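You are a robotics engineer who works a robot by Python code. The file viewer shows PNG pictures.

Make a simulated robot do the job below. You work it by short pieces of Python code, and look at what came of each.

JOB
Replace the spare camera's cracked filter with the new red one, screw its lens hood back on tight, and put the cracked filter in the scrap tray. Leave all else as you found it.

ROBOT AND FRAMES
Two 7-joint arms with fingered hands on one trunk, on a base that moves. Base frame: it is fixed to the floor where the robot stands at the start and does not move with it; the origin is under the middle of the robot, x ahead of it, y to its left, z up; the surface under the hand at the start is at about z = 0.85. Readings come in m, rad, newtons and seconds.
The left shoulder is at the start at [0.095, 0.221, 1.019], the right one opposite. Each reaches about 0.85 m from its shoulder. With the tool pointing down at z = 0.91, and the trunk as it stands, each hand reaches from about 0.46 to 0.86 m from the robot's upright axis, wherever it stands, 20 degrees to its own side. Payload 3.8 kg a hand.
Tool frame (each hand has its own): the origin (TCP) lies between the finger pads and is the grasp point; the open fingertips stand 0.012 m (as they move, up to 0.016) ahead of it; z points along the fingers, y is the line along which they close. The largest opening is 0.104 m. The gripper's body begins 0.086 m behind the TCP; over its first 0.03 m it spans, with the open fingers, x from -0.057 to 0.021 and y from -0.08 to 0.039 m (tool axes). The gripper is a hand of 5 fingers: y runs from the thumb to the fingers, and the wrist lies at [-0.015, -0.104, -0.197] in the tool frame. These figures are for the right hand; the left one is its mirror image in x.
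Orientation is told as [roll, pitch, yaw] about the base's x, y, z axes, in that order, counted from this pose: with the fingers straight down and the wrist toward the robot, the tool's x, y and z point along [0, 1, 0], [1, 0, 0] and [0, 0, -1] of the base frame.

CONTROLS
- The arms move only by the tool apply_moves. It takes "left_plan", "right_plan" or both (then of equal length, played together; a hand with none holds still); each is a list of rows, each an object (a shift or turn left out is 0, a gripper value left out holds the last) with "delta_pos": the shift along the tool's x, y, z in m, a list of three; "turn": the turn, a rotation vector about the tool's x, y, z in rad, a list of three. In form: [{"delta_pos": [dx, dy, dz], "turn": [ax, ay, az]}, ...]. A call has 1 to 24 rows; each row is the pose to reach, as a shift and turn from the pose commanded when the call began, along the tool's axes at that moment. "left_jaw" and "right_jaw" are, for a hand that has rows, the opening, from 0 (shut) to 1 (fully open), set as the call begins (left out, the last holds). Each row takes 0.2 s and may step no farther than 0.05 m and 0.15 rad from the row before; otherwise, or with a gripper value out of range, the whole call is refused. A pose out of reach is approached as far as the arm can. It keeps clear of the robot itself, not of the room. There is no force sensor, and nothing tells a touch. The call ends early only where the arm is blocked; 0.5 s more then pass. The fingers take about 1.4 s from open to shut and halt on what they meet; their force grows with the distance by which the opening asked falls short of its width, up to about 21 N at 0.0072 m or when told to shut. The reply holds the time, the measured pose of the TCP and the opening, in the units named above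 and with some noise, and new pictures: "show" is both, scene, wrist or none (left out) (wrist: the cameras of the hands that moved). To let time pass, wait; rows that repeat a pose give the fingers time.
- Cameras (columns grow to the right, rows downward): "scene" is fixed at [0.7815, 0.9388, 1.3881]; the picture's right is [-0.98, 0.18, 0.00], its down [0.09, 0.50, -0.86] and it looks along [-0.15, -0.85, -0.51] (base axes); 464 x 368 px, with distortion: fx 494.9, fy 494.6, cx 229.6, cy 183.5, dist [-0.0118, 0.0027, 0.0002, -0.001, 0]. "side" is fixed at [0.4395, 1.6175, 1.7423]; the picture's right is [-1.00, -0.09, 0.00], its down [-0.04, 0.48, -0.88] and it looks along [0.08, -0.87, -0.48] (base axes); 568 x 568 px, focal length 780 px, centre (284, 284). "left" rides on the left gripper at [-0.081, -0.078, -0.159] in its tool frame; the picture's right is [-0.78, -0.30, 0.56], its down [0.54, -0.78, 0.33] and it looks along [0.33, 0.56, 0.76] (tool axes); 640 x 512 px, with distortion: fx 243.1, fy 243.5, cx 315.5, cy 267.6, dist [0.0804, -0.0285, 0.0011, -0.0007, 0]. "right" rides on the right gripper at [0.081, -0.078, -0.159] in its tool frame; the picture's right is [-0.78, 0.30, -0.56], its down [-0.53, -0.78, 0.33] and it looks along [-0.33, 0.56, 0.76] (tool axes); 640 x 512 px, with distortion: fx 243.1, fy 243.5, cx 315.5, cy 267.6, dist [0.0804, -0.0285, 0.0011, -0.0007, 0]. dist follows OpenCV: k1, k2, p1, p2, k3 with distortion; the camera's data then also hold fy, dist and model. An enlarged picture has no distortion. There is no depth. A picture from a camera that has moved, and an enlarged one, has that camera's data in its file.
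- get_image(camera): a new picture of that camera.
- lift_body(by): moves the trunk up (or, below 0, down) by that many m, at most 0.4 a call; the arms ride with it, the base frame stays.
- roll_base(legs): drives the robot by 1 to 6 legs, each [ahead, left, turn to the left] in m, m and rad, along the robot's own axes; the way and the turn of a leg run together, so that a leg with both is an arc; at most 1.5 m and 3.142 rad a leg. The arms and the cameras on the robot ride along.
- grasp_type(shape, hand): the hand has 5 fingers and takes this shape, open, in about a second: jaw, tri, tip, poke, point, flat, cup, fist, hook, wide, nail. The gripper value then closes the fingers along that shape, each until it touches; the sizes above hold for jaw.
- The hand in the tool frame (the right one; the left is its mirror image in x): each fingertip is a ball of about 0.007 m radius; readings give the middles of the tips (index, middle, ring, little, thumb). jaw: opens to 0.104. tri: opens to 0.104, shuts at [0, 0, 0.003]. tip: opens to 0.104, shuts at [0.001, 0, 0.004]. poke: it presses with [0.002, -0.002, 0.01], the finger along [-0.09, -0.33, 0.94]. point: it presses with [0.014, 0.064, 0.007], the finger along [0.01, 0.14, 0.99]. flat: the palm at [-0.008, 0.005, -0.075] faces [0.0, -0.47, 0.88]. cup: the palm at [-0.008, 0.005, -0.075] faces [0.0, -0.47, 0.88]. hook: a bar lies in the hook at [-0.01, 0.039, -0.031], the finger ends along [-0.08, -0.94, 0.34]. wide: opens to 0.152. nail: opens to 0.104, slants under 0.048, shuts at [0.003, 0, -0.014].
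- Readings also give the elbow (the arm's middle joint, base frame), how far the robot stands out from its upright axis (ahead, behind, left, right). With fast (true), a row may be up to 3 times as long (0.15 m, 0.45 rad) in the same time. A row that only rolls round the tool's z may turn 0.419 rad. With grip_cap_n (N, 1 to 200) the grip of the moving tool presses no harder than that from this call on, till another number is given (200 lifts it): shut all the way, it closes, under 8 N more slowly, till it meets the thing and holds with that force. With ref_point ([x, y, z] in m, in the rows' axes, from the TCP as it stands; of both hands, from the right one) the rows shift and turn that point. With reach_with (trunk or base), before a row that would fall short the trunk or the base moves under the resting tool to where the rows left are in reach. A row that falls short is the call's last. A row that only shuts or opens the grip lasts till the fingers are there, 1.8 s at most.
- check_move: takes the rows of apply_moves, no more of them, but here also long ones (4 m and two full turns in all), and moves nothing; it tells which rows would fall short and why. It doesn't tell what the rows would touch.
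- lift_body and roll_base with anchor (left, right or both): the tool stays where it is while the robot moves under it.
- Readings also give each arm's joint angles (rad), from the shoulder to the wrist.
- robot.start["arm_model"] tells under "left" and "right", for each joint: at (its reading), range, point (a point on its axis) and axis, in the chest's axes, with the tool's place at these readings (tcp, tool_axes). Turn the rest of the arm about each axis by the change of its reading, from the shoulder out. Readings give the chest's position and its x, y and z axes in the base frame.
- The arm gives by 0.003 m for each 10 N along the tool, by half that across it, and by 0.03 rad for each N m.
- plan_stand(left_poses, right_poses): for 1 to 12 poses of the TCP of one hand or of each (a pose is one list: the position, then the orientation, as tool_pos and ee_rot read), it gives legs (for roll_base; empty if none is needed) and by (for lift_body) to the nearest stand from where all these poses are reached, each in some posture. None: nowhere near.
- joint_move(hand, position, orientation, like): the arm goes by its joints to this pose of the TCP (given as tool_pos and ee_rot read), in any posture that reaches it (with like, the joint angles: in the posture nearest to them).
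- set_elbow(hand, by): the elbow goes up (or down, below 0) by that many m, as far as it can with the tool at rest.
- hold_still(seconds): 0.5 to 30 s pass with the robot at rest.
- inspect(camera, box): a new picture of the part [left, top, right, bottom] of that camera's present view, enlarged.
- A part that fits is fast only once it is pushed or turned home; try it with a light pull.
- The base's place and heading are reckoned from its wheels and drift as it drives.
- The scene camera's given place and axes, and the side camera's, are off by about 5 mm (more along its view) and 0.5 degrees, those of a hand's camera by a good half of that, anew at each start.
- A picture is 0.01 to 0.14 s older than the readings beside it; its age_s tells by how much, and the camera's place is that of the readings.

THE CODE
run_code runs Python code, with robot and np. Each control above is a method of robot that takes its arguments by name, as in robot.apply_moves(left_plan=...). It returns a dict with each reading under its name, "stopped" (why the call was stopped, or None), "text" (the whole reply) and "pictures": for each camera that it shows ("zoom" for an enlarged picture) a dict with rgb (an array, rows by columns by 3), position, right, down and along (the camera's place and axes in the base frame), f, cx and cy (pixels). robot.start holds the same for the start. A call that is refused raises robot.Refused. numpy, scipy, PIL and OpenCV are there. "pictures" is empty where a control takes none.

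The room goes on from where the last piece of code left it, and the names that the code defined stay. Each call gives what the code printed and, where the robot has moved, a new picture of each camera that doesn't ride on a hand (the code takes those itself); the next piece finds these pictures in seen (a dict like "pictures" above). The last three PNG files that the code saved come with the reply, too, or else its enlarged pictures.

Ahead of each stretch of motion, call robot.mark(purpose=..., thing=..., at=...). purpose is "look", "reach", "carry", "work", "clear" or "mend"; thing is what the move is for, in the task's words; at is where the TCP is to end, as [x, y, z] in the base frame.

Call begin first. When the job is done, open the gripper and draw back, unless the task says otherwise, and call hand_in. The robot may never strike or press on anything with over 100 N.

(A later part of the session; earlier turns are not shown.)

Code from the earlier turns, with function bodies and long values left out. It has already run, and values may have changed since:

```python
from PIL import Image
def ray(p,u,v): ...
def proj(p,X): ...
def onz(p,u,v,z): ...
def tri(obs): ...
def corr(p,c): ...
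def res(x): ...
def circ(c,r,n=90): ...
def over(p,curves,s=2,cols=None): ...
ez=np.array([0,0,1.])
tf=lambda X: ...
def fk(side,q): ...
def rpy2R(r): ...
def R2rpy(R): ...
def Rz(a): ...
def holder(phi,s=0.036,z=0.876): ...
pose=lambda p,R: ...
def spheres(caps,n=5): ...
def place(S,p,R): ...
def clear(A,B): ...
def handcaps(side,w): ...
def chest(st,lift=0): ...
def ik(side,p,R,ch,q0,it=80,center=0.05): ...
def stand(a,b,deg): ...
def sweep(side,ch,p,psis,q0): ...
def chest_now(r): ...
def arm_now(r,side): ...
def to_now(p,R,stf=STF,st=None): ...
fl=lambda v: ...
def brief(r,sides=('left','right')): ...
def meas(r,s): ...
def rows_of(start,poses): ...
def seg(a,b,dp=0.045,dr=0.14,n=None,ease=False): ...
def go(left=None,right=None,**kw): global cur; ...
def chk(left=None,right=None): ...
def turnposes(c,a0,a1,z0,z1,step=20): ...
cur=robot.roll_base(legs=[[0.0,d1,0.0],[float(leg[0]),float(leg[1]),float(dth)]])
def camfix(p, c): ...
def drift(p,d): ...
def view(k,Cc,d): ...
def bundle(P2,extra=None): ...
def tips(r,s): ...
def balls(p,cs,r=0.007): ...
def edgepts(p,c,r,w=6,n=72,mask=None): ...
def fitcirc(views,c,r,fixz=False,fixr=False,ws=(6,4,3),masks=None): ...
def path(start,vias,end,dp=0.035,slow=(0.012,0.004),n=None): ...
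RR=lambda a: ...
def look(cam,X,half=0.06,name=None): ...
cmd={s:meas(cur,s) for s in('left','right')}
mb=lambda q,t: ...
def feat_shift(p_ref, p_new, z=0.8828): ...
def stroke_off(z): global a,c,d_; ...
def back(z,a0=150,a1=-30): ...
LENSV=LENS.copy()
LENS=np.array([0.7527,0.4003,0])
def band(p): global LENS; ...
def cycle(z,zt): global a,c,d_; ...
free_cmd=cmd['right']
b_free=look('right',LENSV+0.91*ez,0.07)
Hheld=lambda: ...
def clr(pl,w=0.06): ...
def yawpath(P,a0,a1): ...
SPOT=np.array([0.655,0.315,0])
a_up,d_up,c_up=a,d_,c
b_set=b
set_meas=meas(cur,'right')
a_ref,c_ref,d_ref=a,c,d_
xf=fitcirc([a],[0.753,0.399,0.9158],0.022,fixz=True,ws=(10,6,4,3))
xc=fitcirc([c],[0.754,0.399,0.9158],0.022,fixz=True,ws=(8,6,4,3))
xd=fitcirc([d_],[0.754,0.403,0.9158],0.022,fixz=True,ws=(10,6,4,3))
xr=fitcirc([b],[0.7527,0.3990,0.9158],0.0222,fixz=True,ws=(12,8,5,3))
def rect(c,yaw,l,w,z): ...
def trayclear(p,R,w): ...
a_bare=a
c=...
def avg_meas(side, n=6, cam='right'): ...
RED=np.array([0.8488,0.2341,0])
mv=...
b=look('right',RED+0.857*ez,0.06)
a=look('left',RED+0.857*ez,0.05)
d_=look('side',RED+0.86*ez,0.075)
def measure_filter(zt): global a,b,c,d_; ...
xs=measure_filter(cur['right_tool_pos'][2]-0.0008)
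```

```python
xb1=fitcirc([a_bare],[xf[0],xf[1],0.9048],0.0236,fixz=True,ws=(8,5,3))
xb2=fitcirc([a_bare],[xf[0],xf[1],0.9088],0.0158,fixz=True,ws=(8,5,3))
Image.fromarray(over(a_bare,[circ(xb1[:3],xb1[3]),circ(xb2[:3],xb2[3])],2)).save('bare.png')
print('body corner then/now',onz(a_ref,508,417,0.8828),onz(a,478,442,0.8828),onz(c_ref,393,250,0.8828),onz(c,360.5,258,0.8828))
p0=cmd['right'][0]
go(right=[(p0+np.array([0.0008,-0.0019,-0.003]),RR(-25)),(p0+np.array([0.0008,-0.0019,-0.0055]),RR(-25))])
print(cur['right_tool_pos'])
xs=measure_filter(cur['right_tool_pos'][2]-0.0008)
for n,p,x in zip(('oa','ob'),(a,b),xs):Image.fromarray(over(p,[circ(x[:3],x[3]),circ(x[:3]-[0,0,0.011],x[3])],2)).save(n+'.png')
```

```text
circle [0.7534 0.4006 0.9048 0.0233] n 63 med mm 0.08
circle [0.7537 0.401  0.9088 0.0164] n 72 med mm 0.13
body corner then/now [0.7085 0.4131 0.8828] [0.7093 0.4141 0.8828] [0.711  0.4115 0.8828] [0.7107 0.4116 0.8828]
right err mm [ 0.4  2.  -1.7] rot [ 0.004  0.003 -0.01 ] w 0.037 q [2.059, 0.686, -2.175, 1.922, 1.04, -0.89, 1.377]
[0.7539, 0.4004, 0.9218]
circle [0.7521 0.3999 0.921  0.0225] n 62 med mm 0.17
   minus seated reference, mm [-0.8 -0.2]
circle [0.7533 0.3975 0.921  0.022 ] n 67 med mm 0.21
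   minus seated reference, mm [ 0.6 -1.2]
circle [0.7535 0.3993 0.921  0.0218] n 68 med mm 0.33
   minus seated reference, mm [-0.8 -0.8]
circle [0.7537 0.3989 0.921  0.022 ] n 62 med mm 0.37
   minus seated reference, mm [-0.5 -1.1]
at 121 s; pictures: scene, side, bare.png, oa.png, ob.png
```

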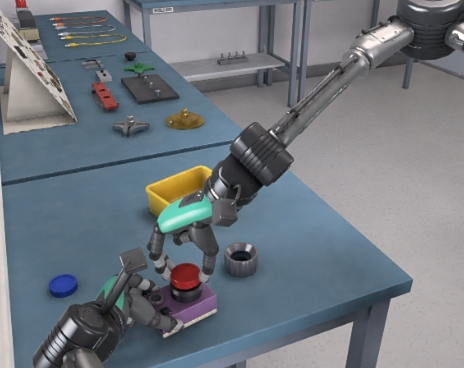

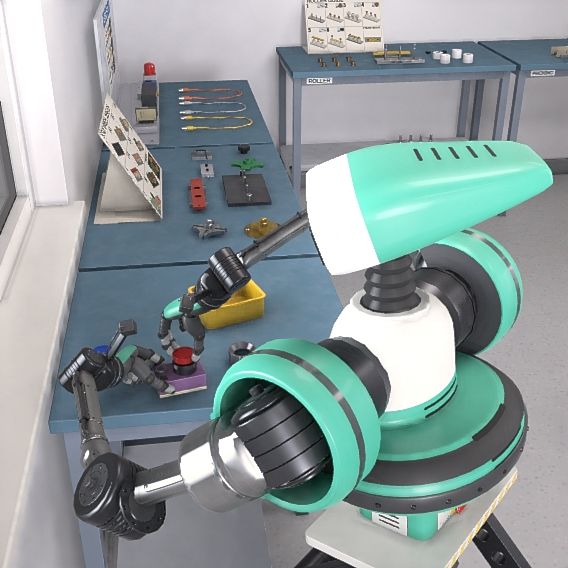

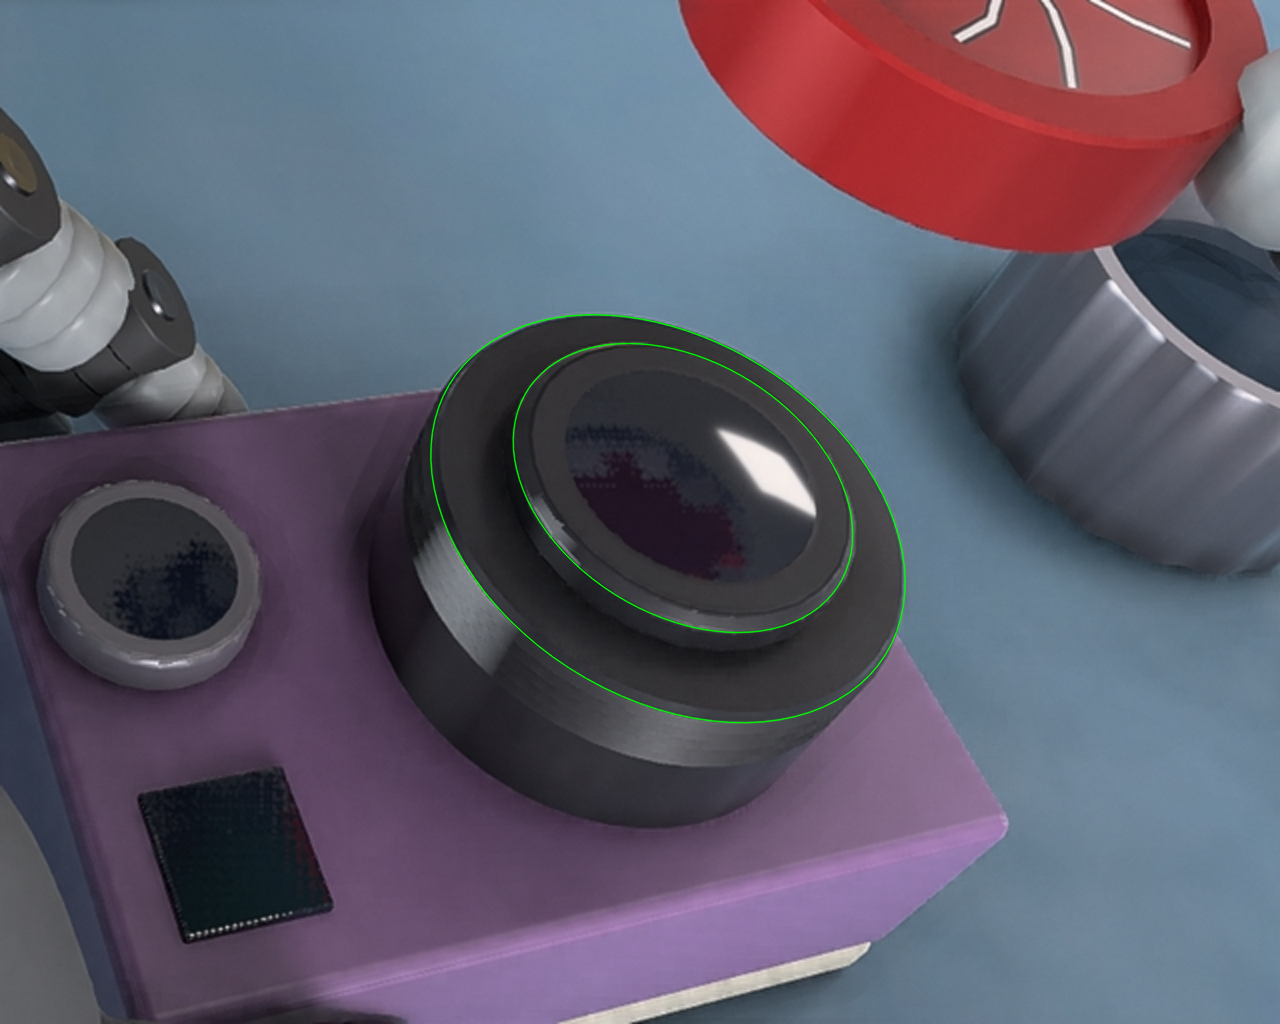

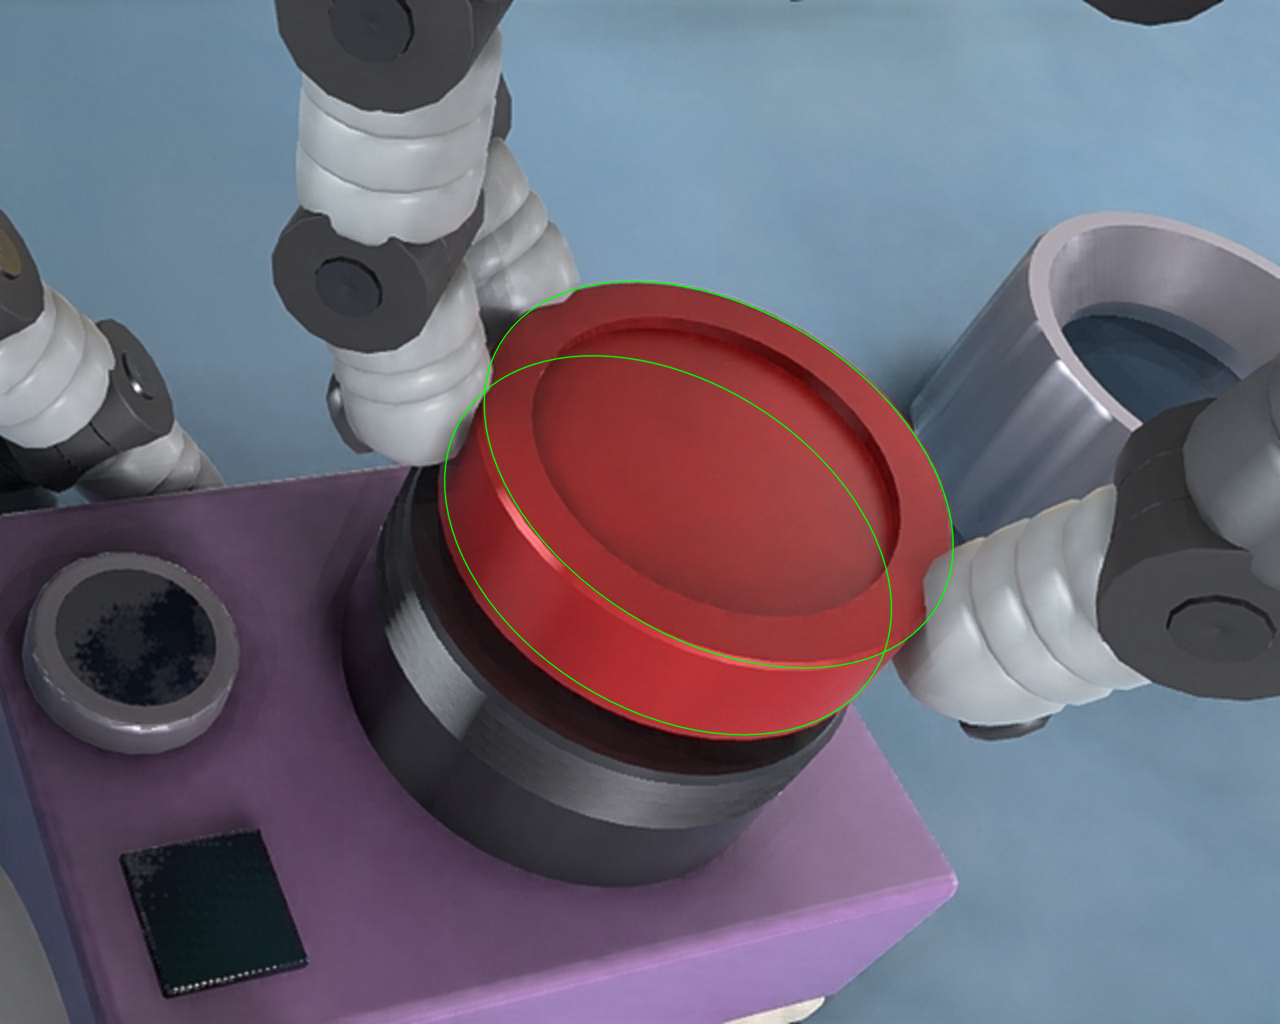

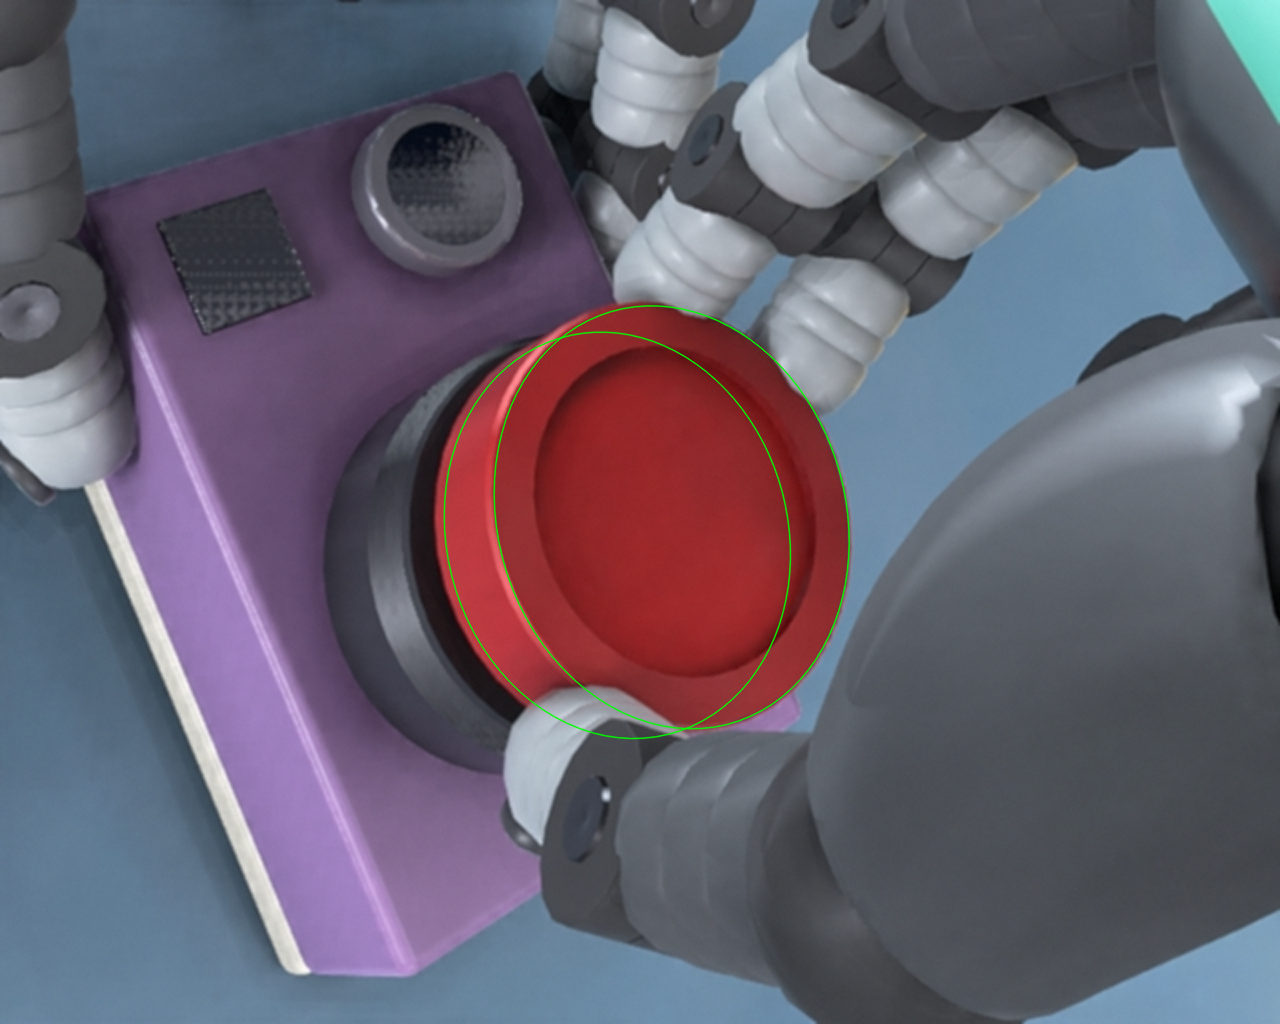

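```python
p0=cmd['right'][0]
go(right=[(p0+np.array([0.0007,0.0001,dz]),RR(-25)) for dz in(-0.001,-0.004,-0.0066)])
print(cur['right_tool_pos'],cur['left_tool_pos'],cur['right_fingertips'])
xs=measure_filter(0.9158)
for n,p,x in zip(('oa','ob','od'),(a,b,d_),(xs[0],xs[1],xs[3])):Image.fromarray(over(p,[circ(x[:3],x[3])],2)).save(n+'.png')
```

```text
right err mm [-0.   0.5  0.3] rot [ 0.003  0.001 -0.01 ] w 0.037 q [2.044, 0.681, -2.176, 1.913, 1.025, -0.887, 1.388]
[0.7542, 0.399, 0.9172] [0.7897, 0.415, 0.8721] [[0.0083, 0.0236, 0.0037], [-0.0086, 0.0241, 0.003], [-0.0254, -0.0055, -0.0656], [-0.0369, -0.0053, -0.0692], [-0.0003, -0.0285, 0.0035]]
circle [0.7535 0.4008 0.9158 0.0225] n 67 med mm 0.12
   minus seated reference, mm [0.6 0.7]
circle [0.7543 0.3983 0.9158 0.022 ] n 68 med mm 0.17
   minus seated reference, mm [ 1.6 -0.4]
circle [0.7543 0.4    0.9158 0.0218] n 65 med mm 0.26
   minus seated reference, mm [-0.1 -0. ]
circle [0.7541 0.3998 0.9158 0.022 ] n 64 med mm 0.33
   minus seated reference, mm [-0.  -0.3]
at 122 s; pictures: scene, side, oa.png, ob.png, od.png
```

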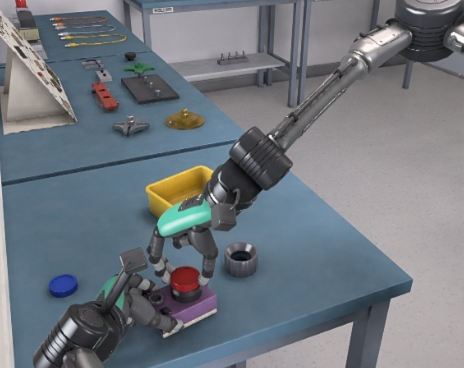

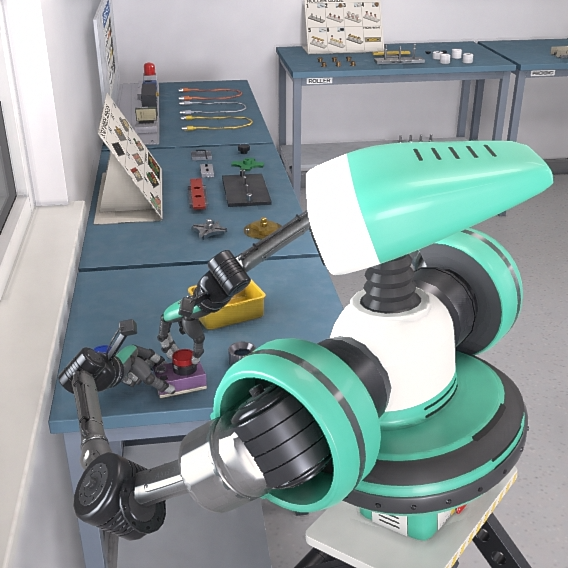

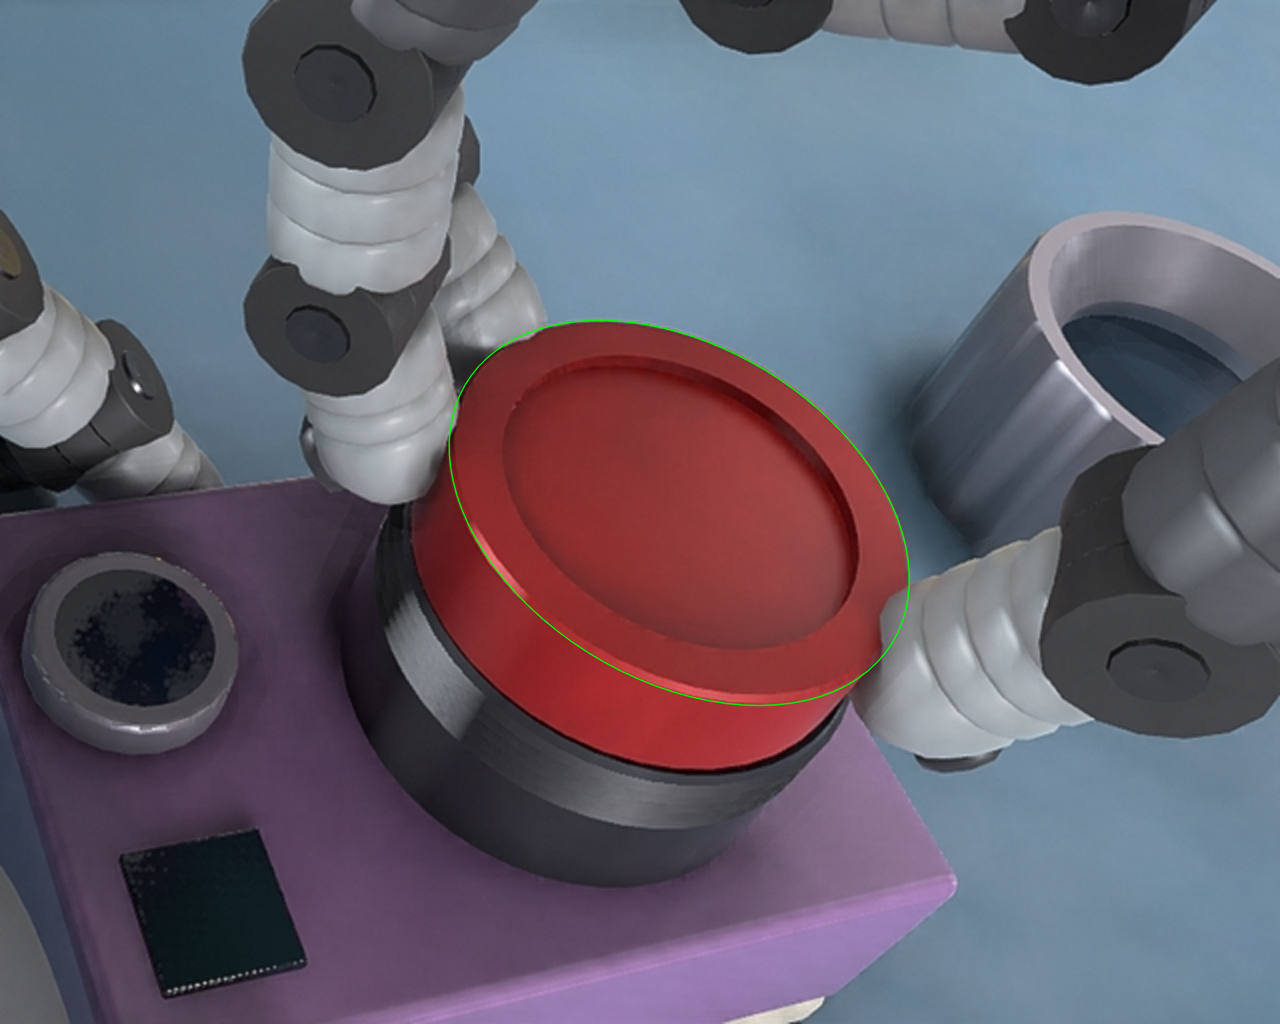

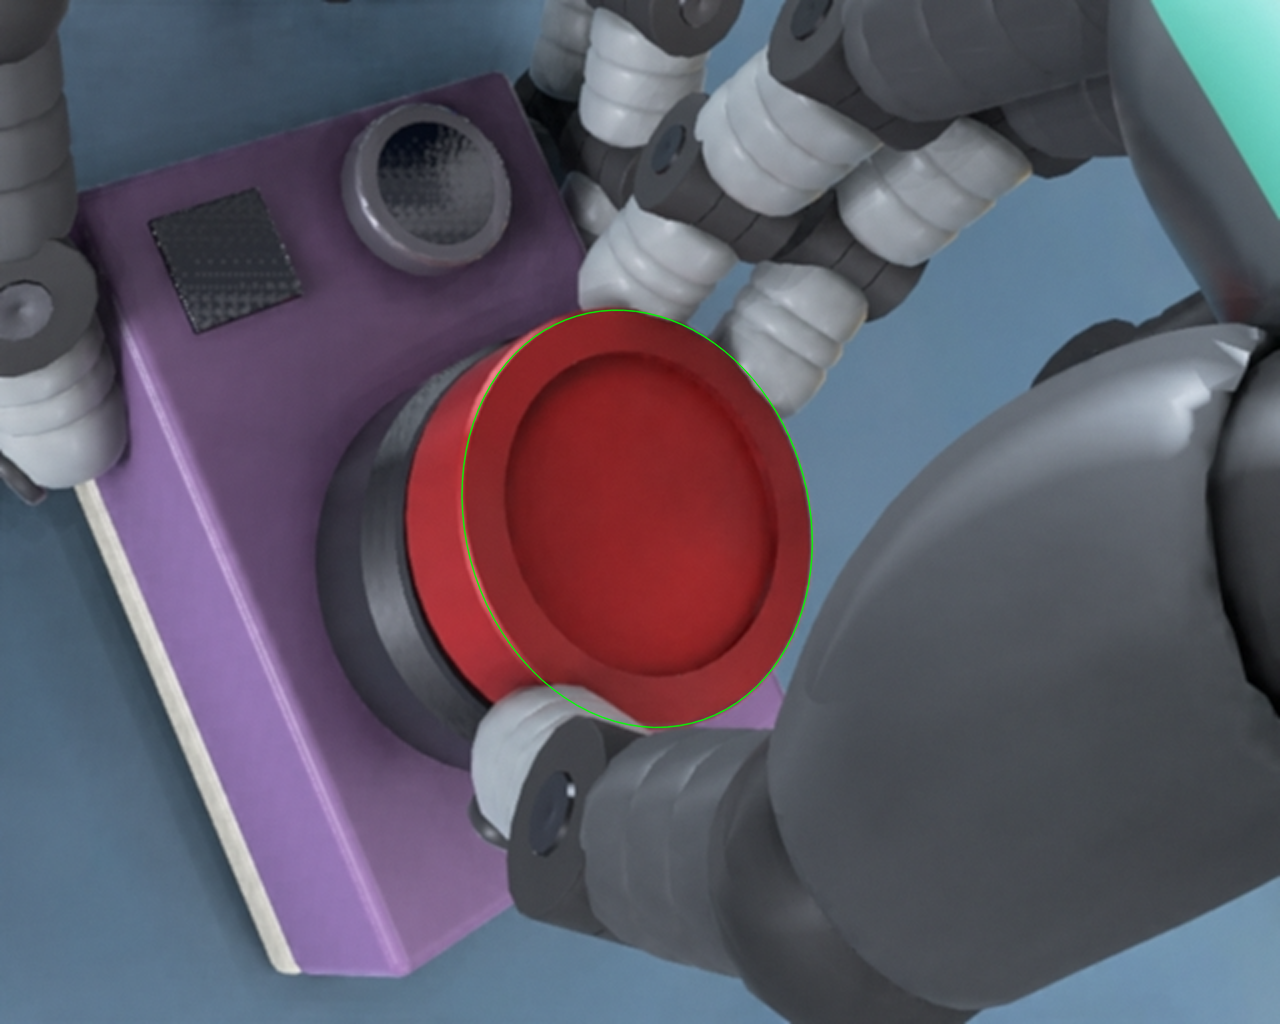

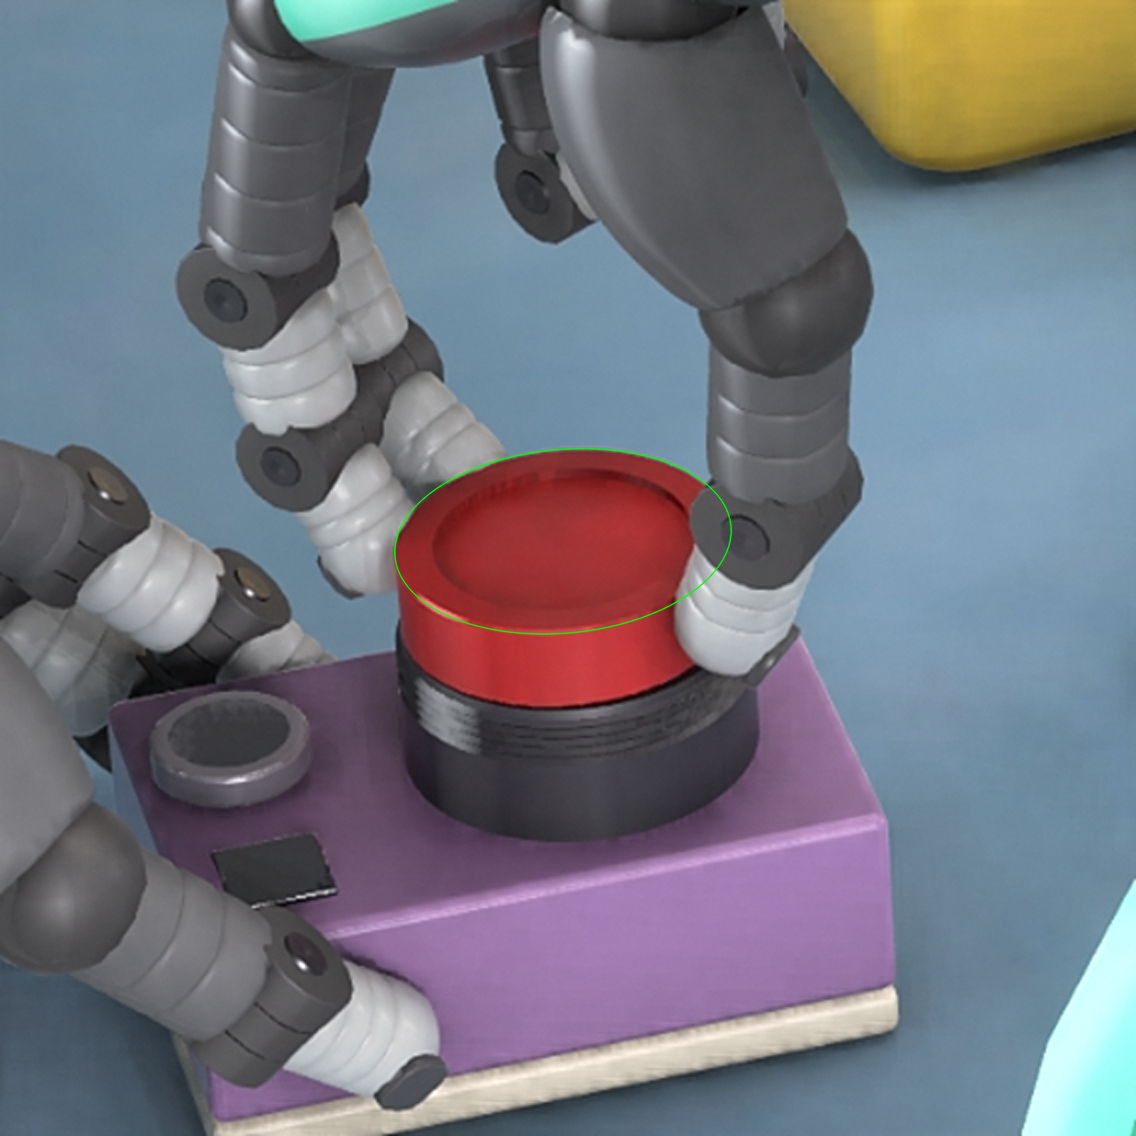

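```python
cmd['right']=(cmd['right'][0]-np.array([-0.0005,-0.0004,0.002]),cmd['right'][1])
p0=cmd['right'][0]
ph=(SPOT+0.8668*ez,RR(25))
mv=path((p0,RR(-25)),[p0+0.022*ez,p0+np.array([-0.025,-0.022,0.036]),SPOT+np.array([0.018,0.016,0.935]),SPOT+0.90*ez],ph,dp=0.026,slow=(0.010,0.004))
mv=[(p,RR(-25+50*min(1,max(0,(i-0.3)/6.4)))) for i,(p,_) in enumerate(mv)]
print(clr(mv,0.075));print(np.array([p for p,R_ in mv]))
r=chk(right=mv)
if r['text'].startswith('every'):
    robot.mark(purpose='clear',thing='new red filter',at=fl(mv[0][0]))
    go(right=[(p0+0.0005*ez,RR(-25))]*2+mv[:1],right_jaw=0.62,grip_cap_n=200)
    robot.mark(purpose='reach',thing='lens hood',at=fl(ph[0]))
    go(right=mv[1:],right_jaw=0.72)
    print(cur['right_tool_pos'],set_meas[0])
    b=look('right',SPOT+0.865*ez,0.06);a=look('left',LENSV+0.9*ez,0.05);c=look('scene',LENSV+0.9*ez,0.05);d_=look('side',LENSV+0.9*ez,0.075)
    for p,x0 in((a,xf),(c,xc),(d_,xd)):
        x=fitcirc([p],x0[:3],x0[3],fixz=True,fixr=True);print('   minus seated reference, mm',np.round((x[:2]-x0[:2])*1000,1))
    Image.fromarray(np.c_[b['rgb'].transpose(2,0,1),b_set['rgb'].transpose(2,0,1)].transpose(1,2,0)).save('ob.png');Image.fromarray(a['rgb']).save('oa.png');Image.fromarray(d_['rgb']).save('od.png')
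```

```text
[24, 43, 59, 71, 82, 92, 96, 91, 87, 86]
[[0.754  0.3983 0.9395]
 [0.7374 0.3836 0.9497]
 [0.7185 0.3677 0.9501]
 [0.6994 0.3524 0.9462]
 [0.6808 0.3375 0.9394]
 [0.665  0.324  0.9265]
 [0.6556 0.3155 0.9055]
 [0.655  0.315  0.8808]
 [0.655  0.315  0.8708]
 [0.655  0.315  0.8668]]
every row is in reach
right fingertips at the last pose, as now bent (base frame): [[0.673, 0.334, 0.863], [0.68, 0.317, 0.864], [0.661, 0.291, 0.933], [0.665, 0.279, 0.937], [0.629, 0.304, 0.864]]
right err mm [ 0.2 -0.8 -0.3] rot [ 0.003  0.002 -0.008] w 0.0651 q [2.082, 0.703, -2.15, 1.929, 1.084, -0.913, 1.337]
right err mm [-1.1  0.4  0.6] rot [ 0.002  0.002 -0.01 ] w 0.075 q [1.834, 1.15, -2.086, 1.785, 1.939, -0.616, -0.616]
[0.6539, 0.3154, 0.8674] [0.6539 0.3148 0.8664]
circle [0.7528 0.401  0.9158 0.0225] n 69 med mm 0.08
   minus seated reference, mm [-0.1  0.9]
circle [0.7535 0.4005 0.9158 0.0218] n 70 med mm 0.05
   minus seated reference, mm [-0.9  0.5]
circle [0.7533 0.4005 0.9158 0.022 ] n 72 med mm 0.07
   minus seated reference, mm [-0.9  0.4]
at 126 s; pictures: scene, side, ob.png, oa.png, od.png
```

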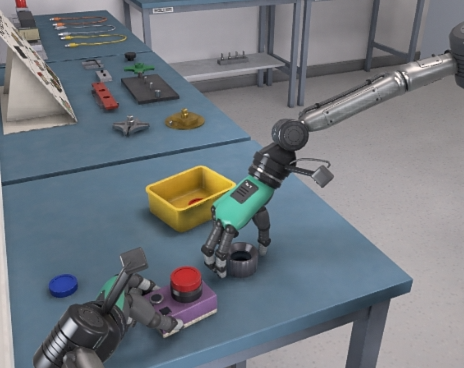

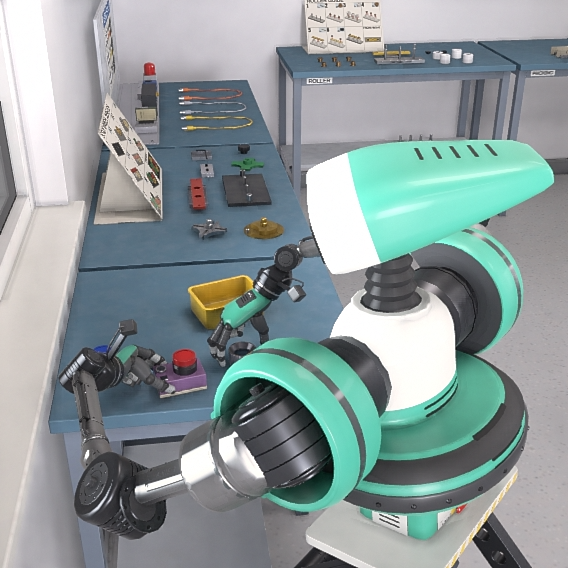

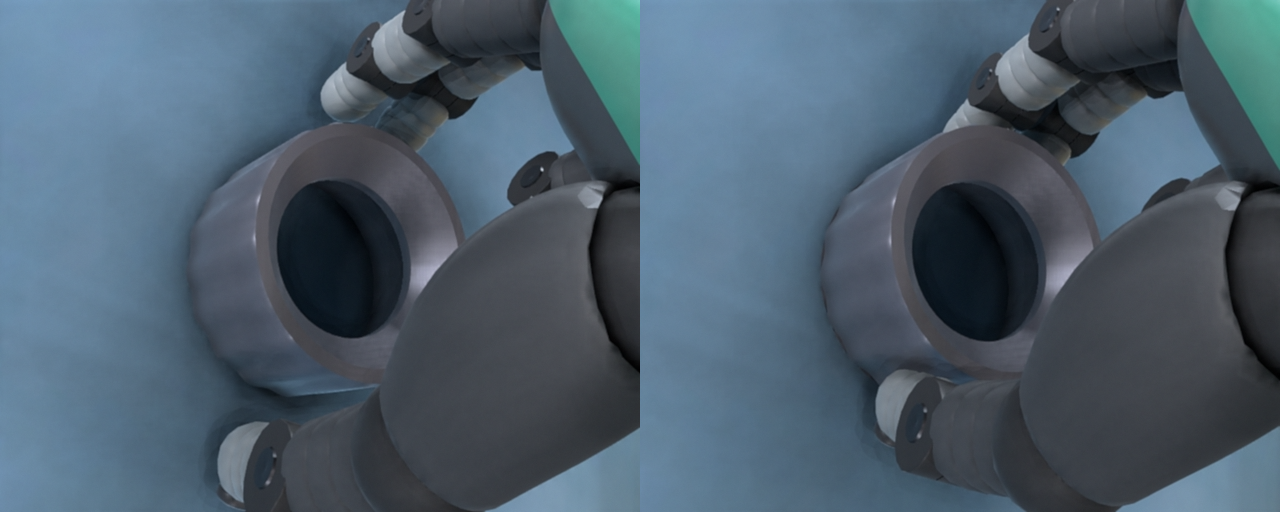

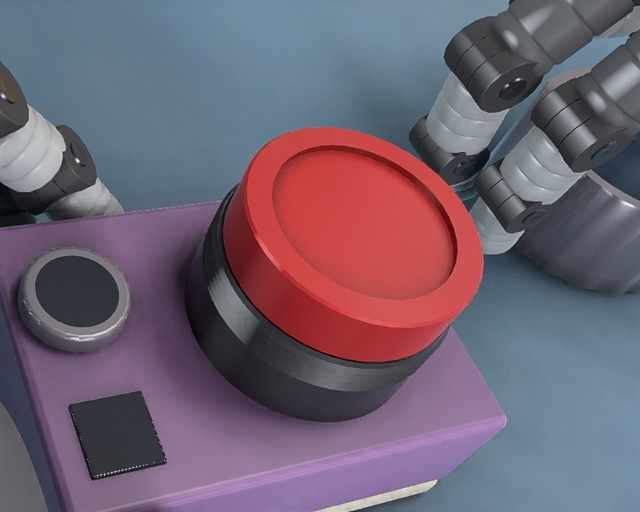

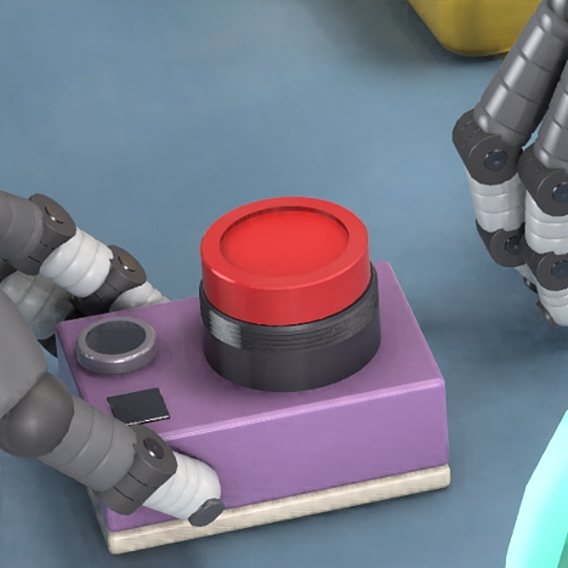

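```python
R=RR(25);pg=cmd['right'][0]+R[:,0]*-0.001+R[:,1]*0.0003-0.0004*ez
go(right=[(pg,R)]*3,right_jaw=0.0)
print(cur['right_fingertips'])
b=look('right',SPOT+0.865*ez,0.06)
Image.fromarray(np.concatenate([b['rgb'],b_set['rgb']],1)).save('ob.png')
ph=(free_cmd[0]+0.022*ez,RR(150))
mv=[(pg+0.005*ez,R)]+path((pg+0.005*ez,R),[pg+0.04*ez,SPOT+np.array([0.02,0.018,0.945]),LENS+np.array([-0.02,-0.017,0.963]),LENS+0.957*ez],ph,n=16,slow=(0.006,))
mv=[(p,RR(25+125*min(1,i/15.5))) for i,(p,_) in enumerate(mv)]
print(clr(mv));print(np.array([p for p,_ in mv]))
r=chk(right=mv+[free_cmd])
```

```text
right err mm [0.  0.8 1.7] rot [ 0.002  0.002 -0.01 ] w 0.0538 q [1.833, 1.147, -2.086, 1.78, 1.941, -0.616, -0.614]
[[0.0094, 0.0331, 0.0037], [-0.0091, 0.0323, 0.0039], [-0.025, -0.0069, -0.0555], [-0.0372, -0.0085, -0.0626], [0.0006, -0.0358, 0.0028]]
[90, 93, 99, 105, 107, 108, 109, 109, 108, 106, 102, 98, 86, 74, 63, 50, 40, 36]
[[0.6557 0.3142 0.8714]
 [0.6557 0.3142 0.8838]
 [0.6557 0.3142 0.8963]
 [0.6558 0.3143 0.9087]
 [0.6585 0.317  0.9204]
 [0.6634 0.3218 0.9308]
 [0.6696 0.3278 0.9397]
 [0.6771 0.335  0.9465]
 [0.6856 0.3426 0.9513]
 [0.6945 0.3504 0.9552]
 [0.7035 0.3583 0.9583]
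 [0.7128 0.3662 0.9607]
 [0.7221 0.3743 0.9623]
 [0.7316 0.3823 0.963 ]
 [0.741  0.3904 0.9622]
 [0.7502 0.3982 0.9596]
 [0.7527 0.4003 0.9489]
 [0.7527 0.4003 0.9429]]
every row is in reach
right fingertips at the last pose, as now bent (base frame): [[0.72, 0.409, 0.917], [0.73, 0.424, 0.917], [0.772, 0.418, 0.977], [0.78, 0.428, 0.983], [0.784, 0.382, 0.918]]
at 127 s; pictures: scene, side, ob.png
```

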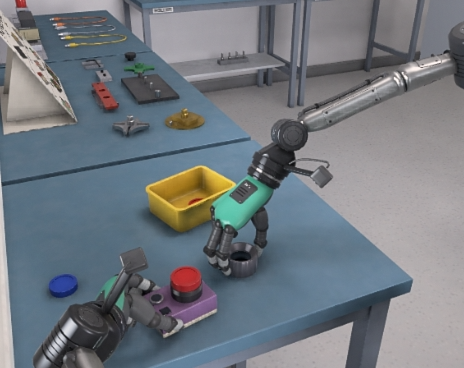

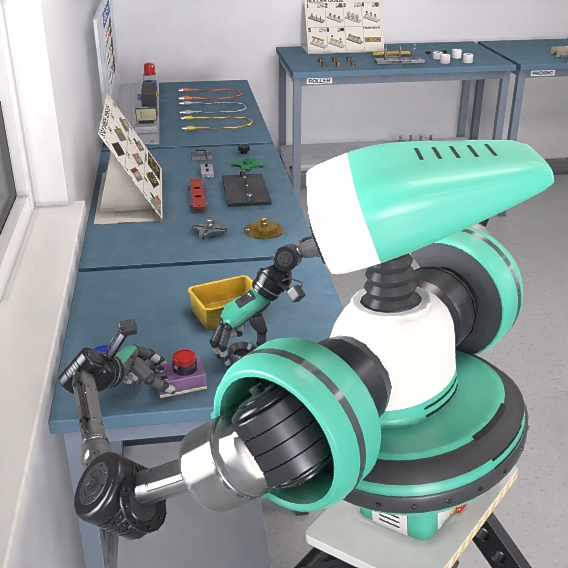

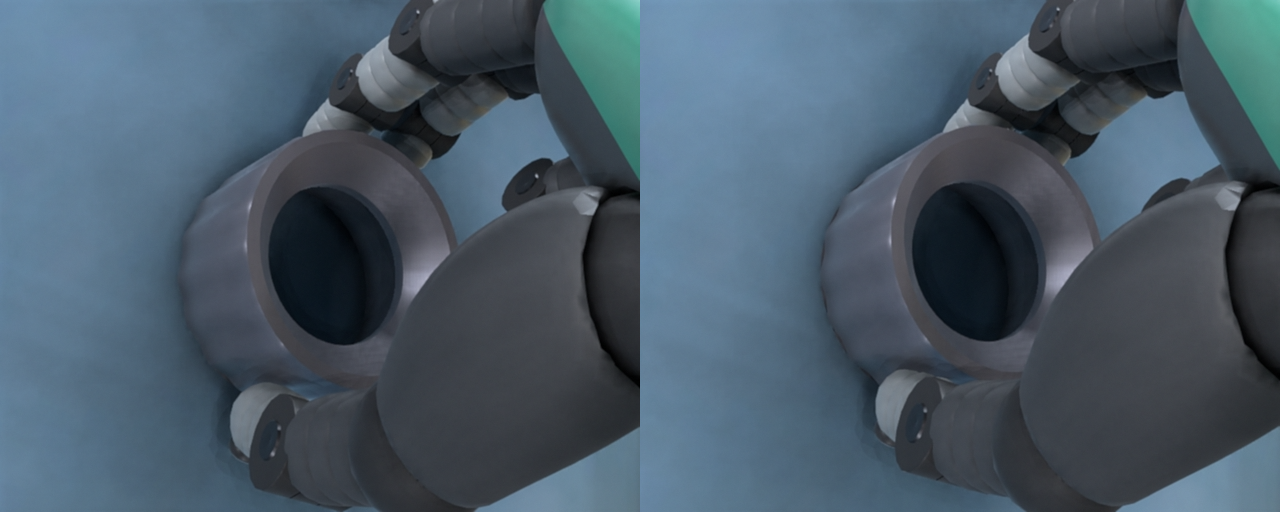

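```python
robot.mark(purpose='carry',thing='lens hood',at=fl(free_cmd[0]))
go(right=[(pg,R)]+mv)
print(cur['right_tool_pos'],cur['right_fingertips'],cur['left_tool_pos'])
pR=meas(cur,'right')[0]
a=look('left',LENSV+0.925*ez,0.06);d_=look('side',LENSV+0.915*ez,0.07);c=look('scene',LENSV+0.915*ez,0.065);b=look('right',LENSV+0.93*ez,0.06)
def hoodcv(x,y,zt):return [circ([x,y,zt],0.0284),circ([x,y,zt-0.033],0.0286)]
for n,p,q in(('oa',a,a_up),('oc',c,c_up),('od',d_,d_up)):
    x0={'oa':xf,'oc':xc,'od':xd}[n]
    A=over(p,hoodcv(x0[0],x0[1],0.9429+0.0143),1);B=over(q,hoodcv(x0[0],x0[1],0.9509+0.0143),1)
    Image.fromarray(np.concatenate([A,B],1)).save(n+'.png')
```

```text
right err mm [0.5 0.7 0.8] rot [-0.003  0.004 -0.01 ] w 0.0468 q [1.71, 0.052, -1.915, 0.557, 2.169, -2.005, -2.648]
[0.7532, 0.401, 0.9437] [[0.0073, 0.0308, 0.0041], [-0.0098, 0.0316, 0.0046], [-0.0258, -0.005, -0.0651], [-0.0368, -0.006, -0.07], [-0.0009, -0.0333, 0.0027]] [0.7899, 0.4151, 0.8721]
at 132 s; pictures: scene, side, oa.png, oc.png, od.png
```

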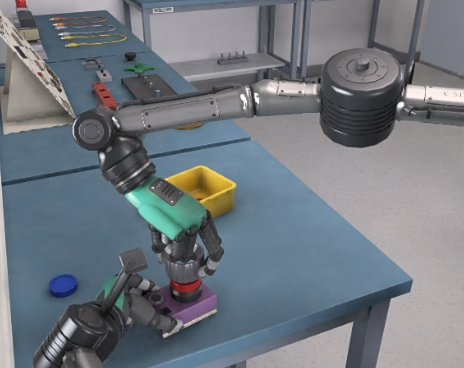

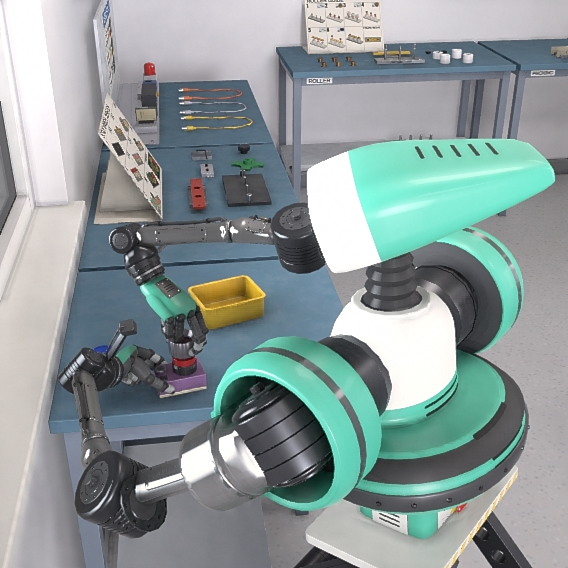

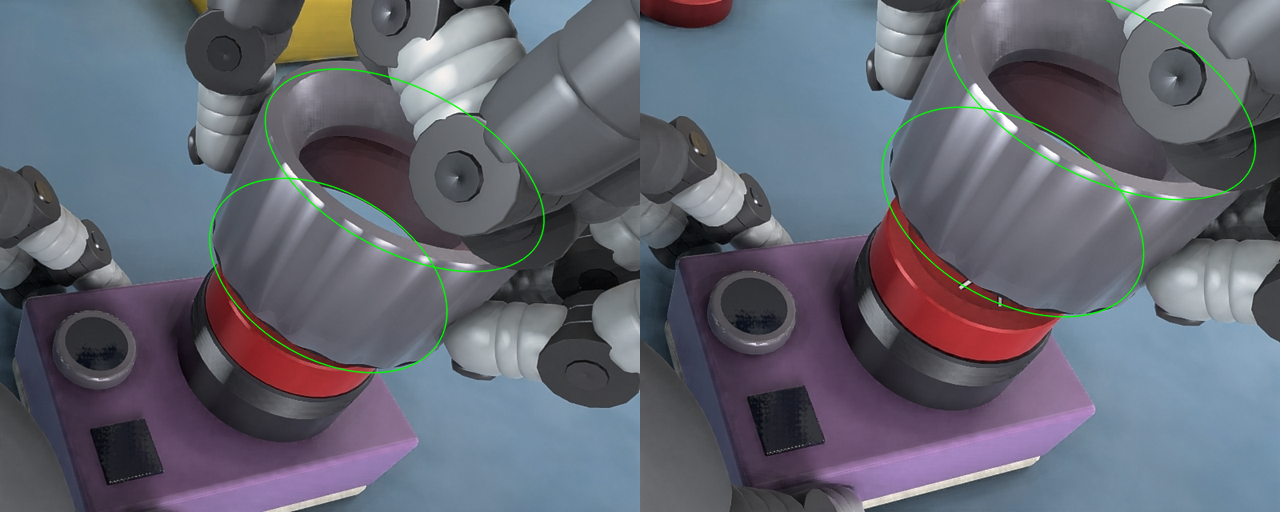

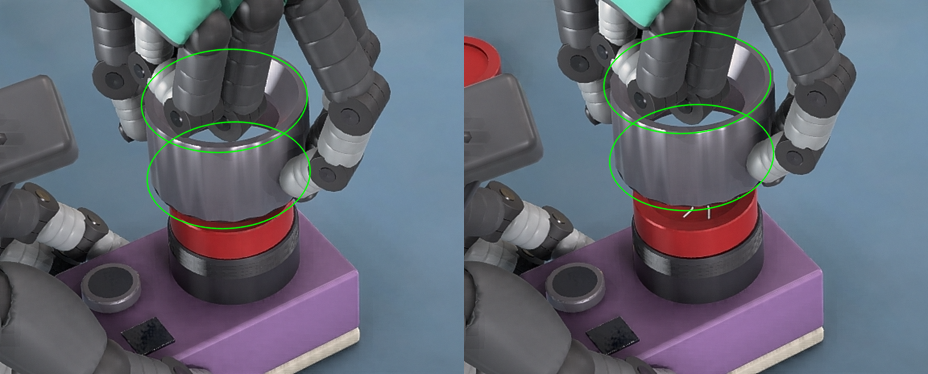

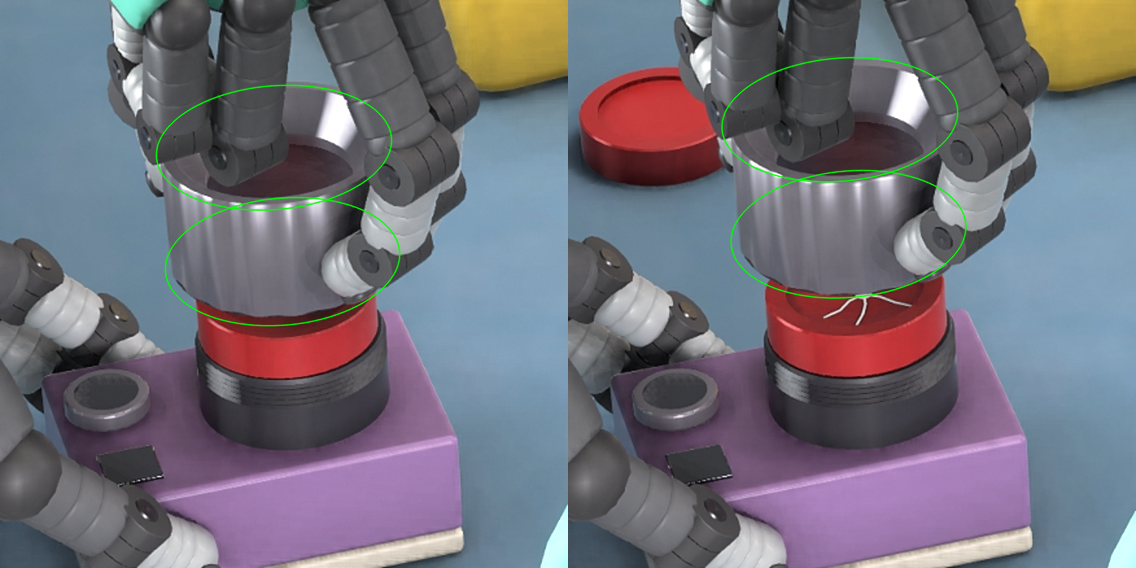

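```python
def shifted(p,d):
    q=dict(p);q['position']=np.array(p['position'])+np.r_[d,0];return q
def hoodfit(a,c,d_,z0,show=None):
    # each camera shifted so that the seated filter reference lies at the same xy
    ref=np.array([0.753,0.400]);vs=[shifted(a,ref-xf[:2]),shifted(c,ref-xc[:2]),shifted(d_,ref-xd[:2])]
    out=[]
    for v in vs:
        x=fitcirc([v],[0.7525,0.3985,z0],0.0283,fixz=True,fixr=True,ws=(8,5,3));out.append(x)
    x=fitcirc(vs,np.mean(out,0)[:3],0.0283,fixr=True,ws=(5,3))
    if show:
        for n,v,o in zip(show,vs,out):Image.fromarray(over(v,[circ(o[:3],o[3])],2)).save(n+'.png')
    return x
print('ref');hoodfit(a_up,c_up,d_up,0.9652)
print('now');hoodfit(a,c,d_,0.9572,show=('oa','oc'))
Image.fromarray(np.concatenate([b['rgb'],b_free['rgb']],1)).save('ob.png')
```

```text
ref
circle [0.7511 0.3988 0.9652 0.0283] n 28 med mm 0.23
circle [0.7515 0.3992 0.9652 0.0283] n 48 med mm 0.32
circle [0.754  0.3981 0.9652 0.0283] n 39 med mm 0.39
circle [0.752  0.4007 0.9668 0.0283] n 108 med mm 0.4
now
circle [0.7531 0.397  0.9572 0.0283] n 36 med mm 0.28
circle [0.7525 0.3977 0.9572 0.0283] n 63 med mm 0.33
circle [0.7533 0.3976 0.9572 0.0283] n 44 med mm 0.27
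circle [0.7528 0.3983 0.9578 0.0283] n 144 med mm 0.26
at 132 s; pictures: oa.png, oc.png, ob.png
```

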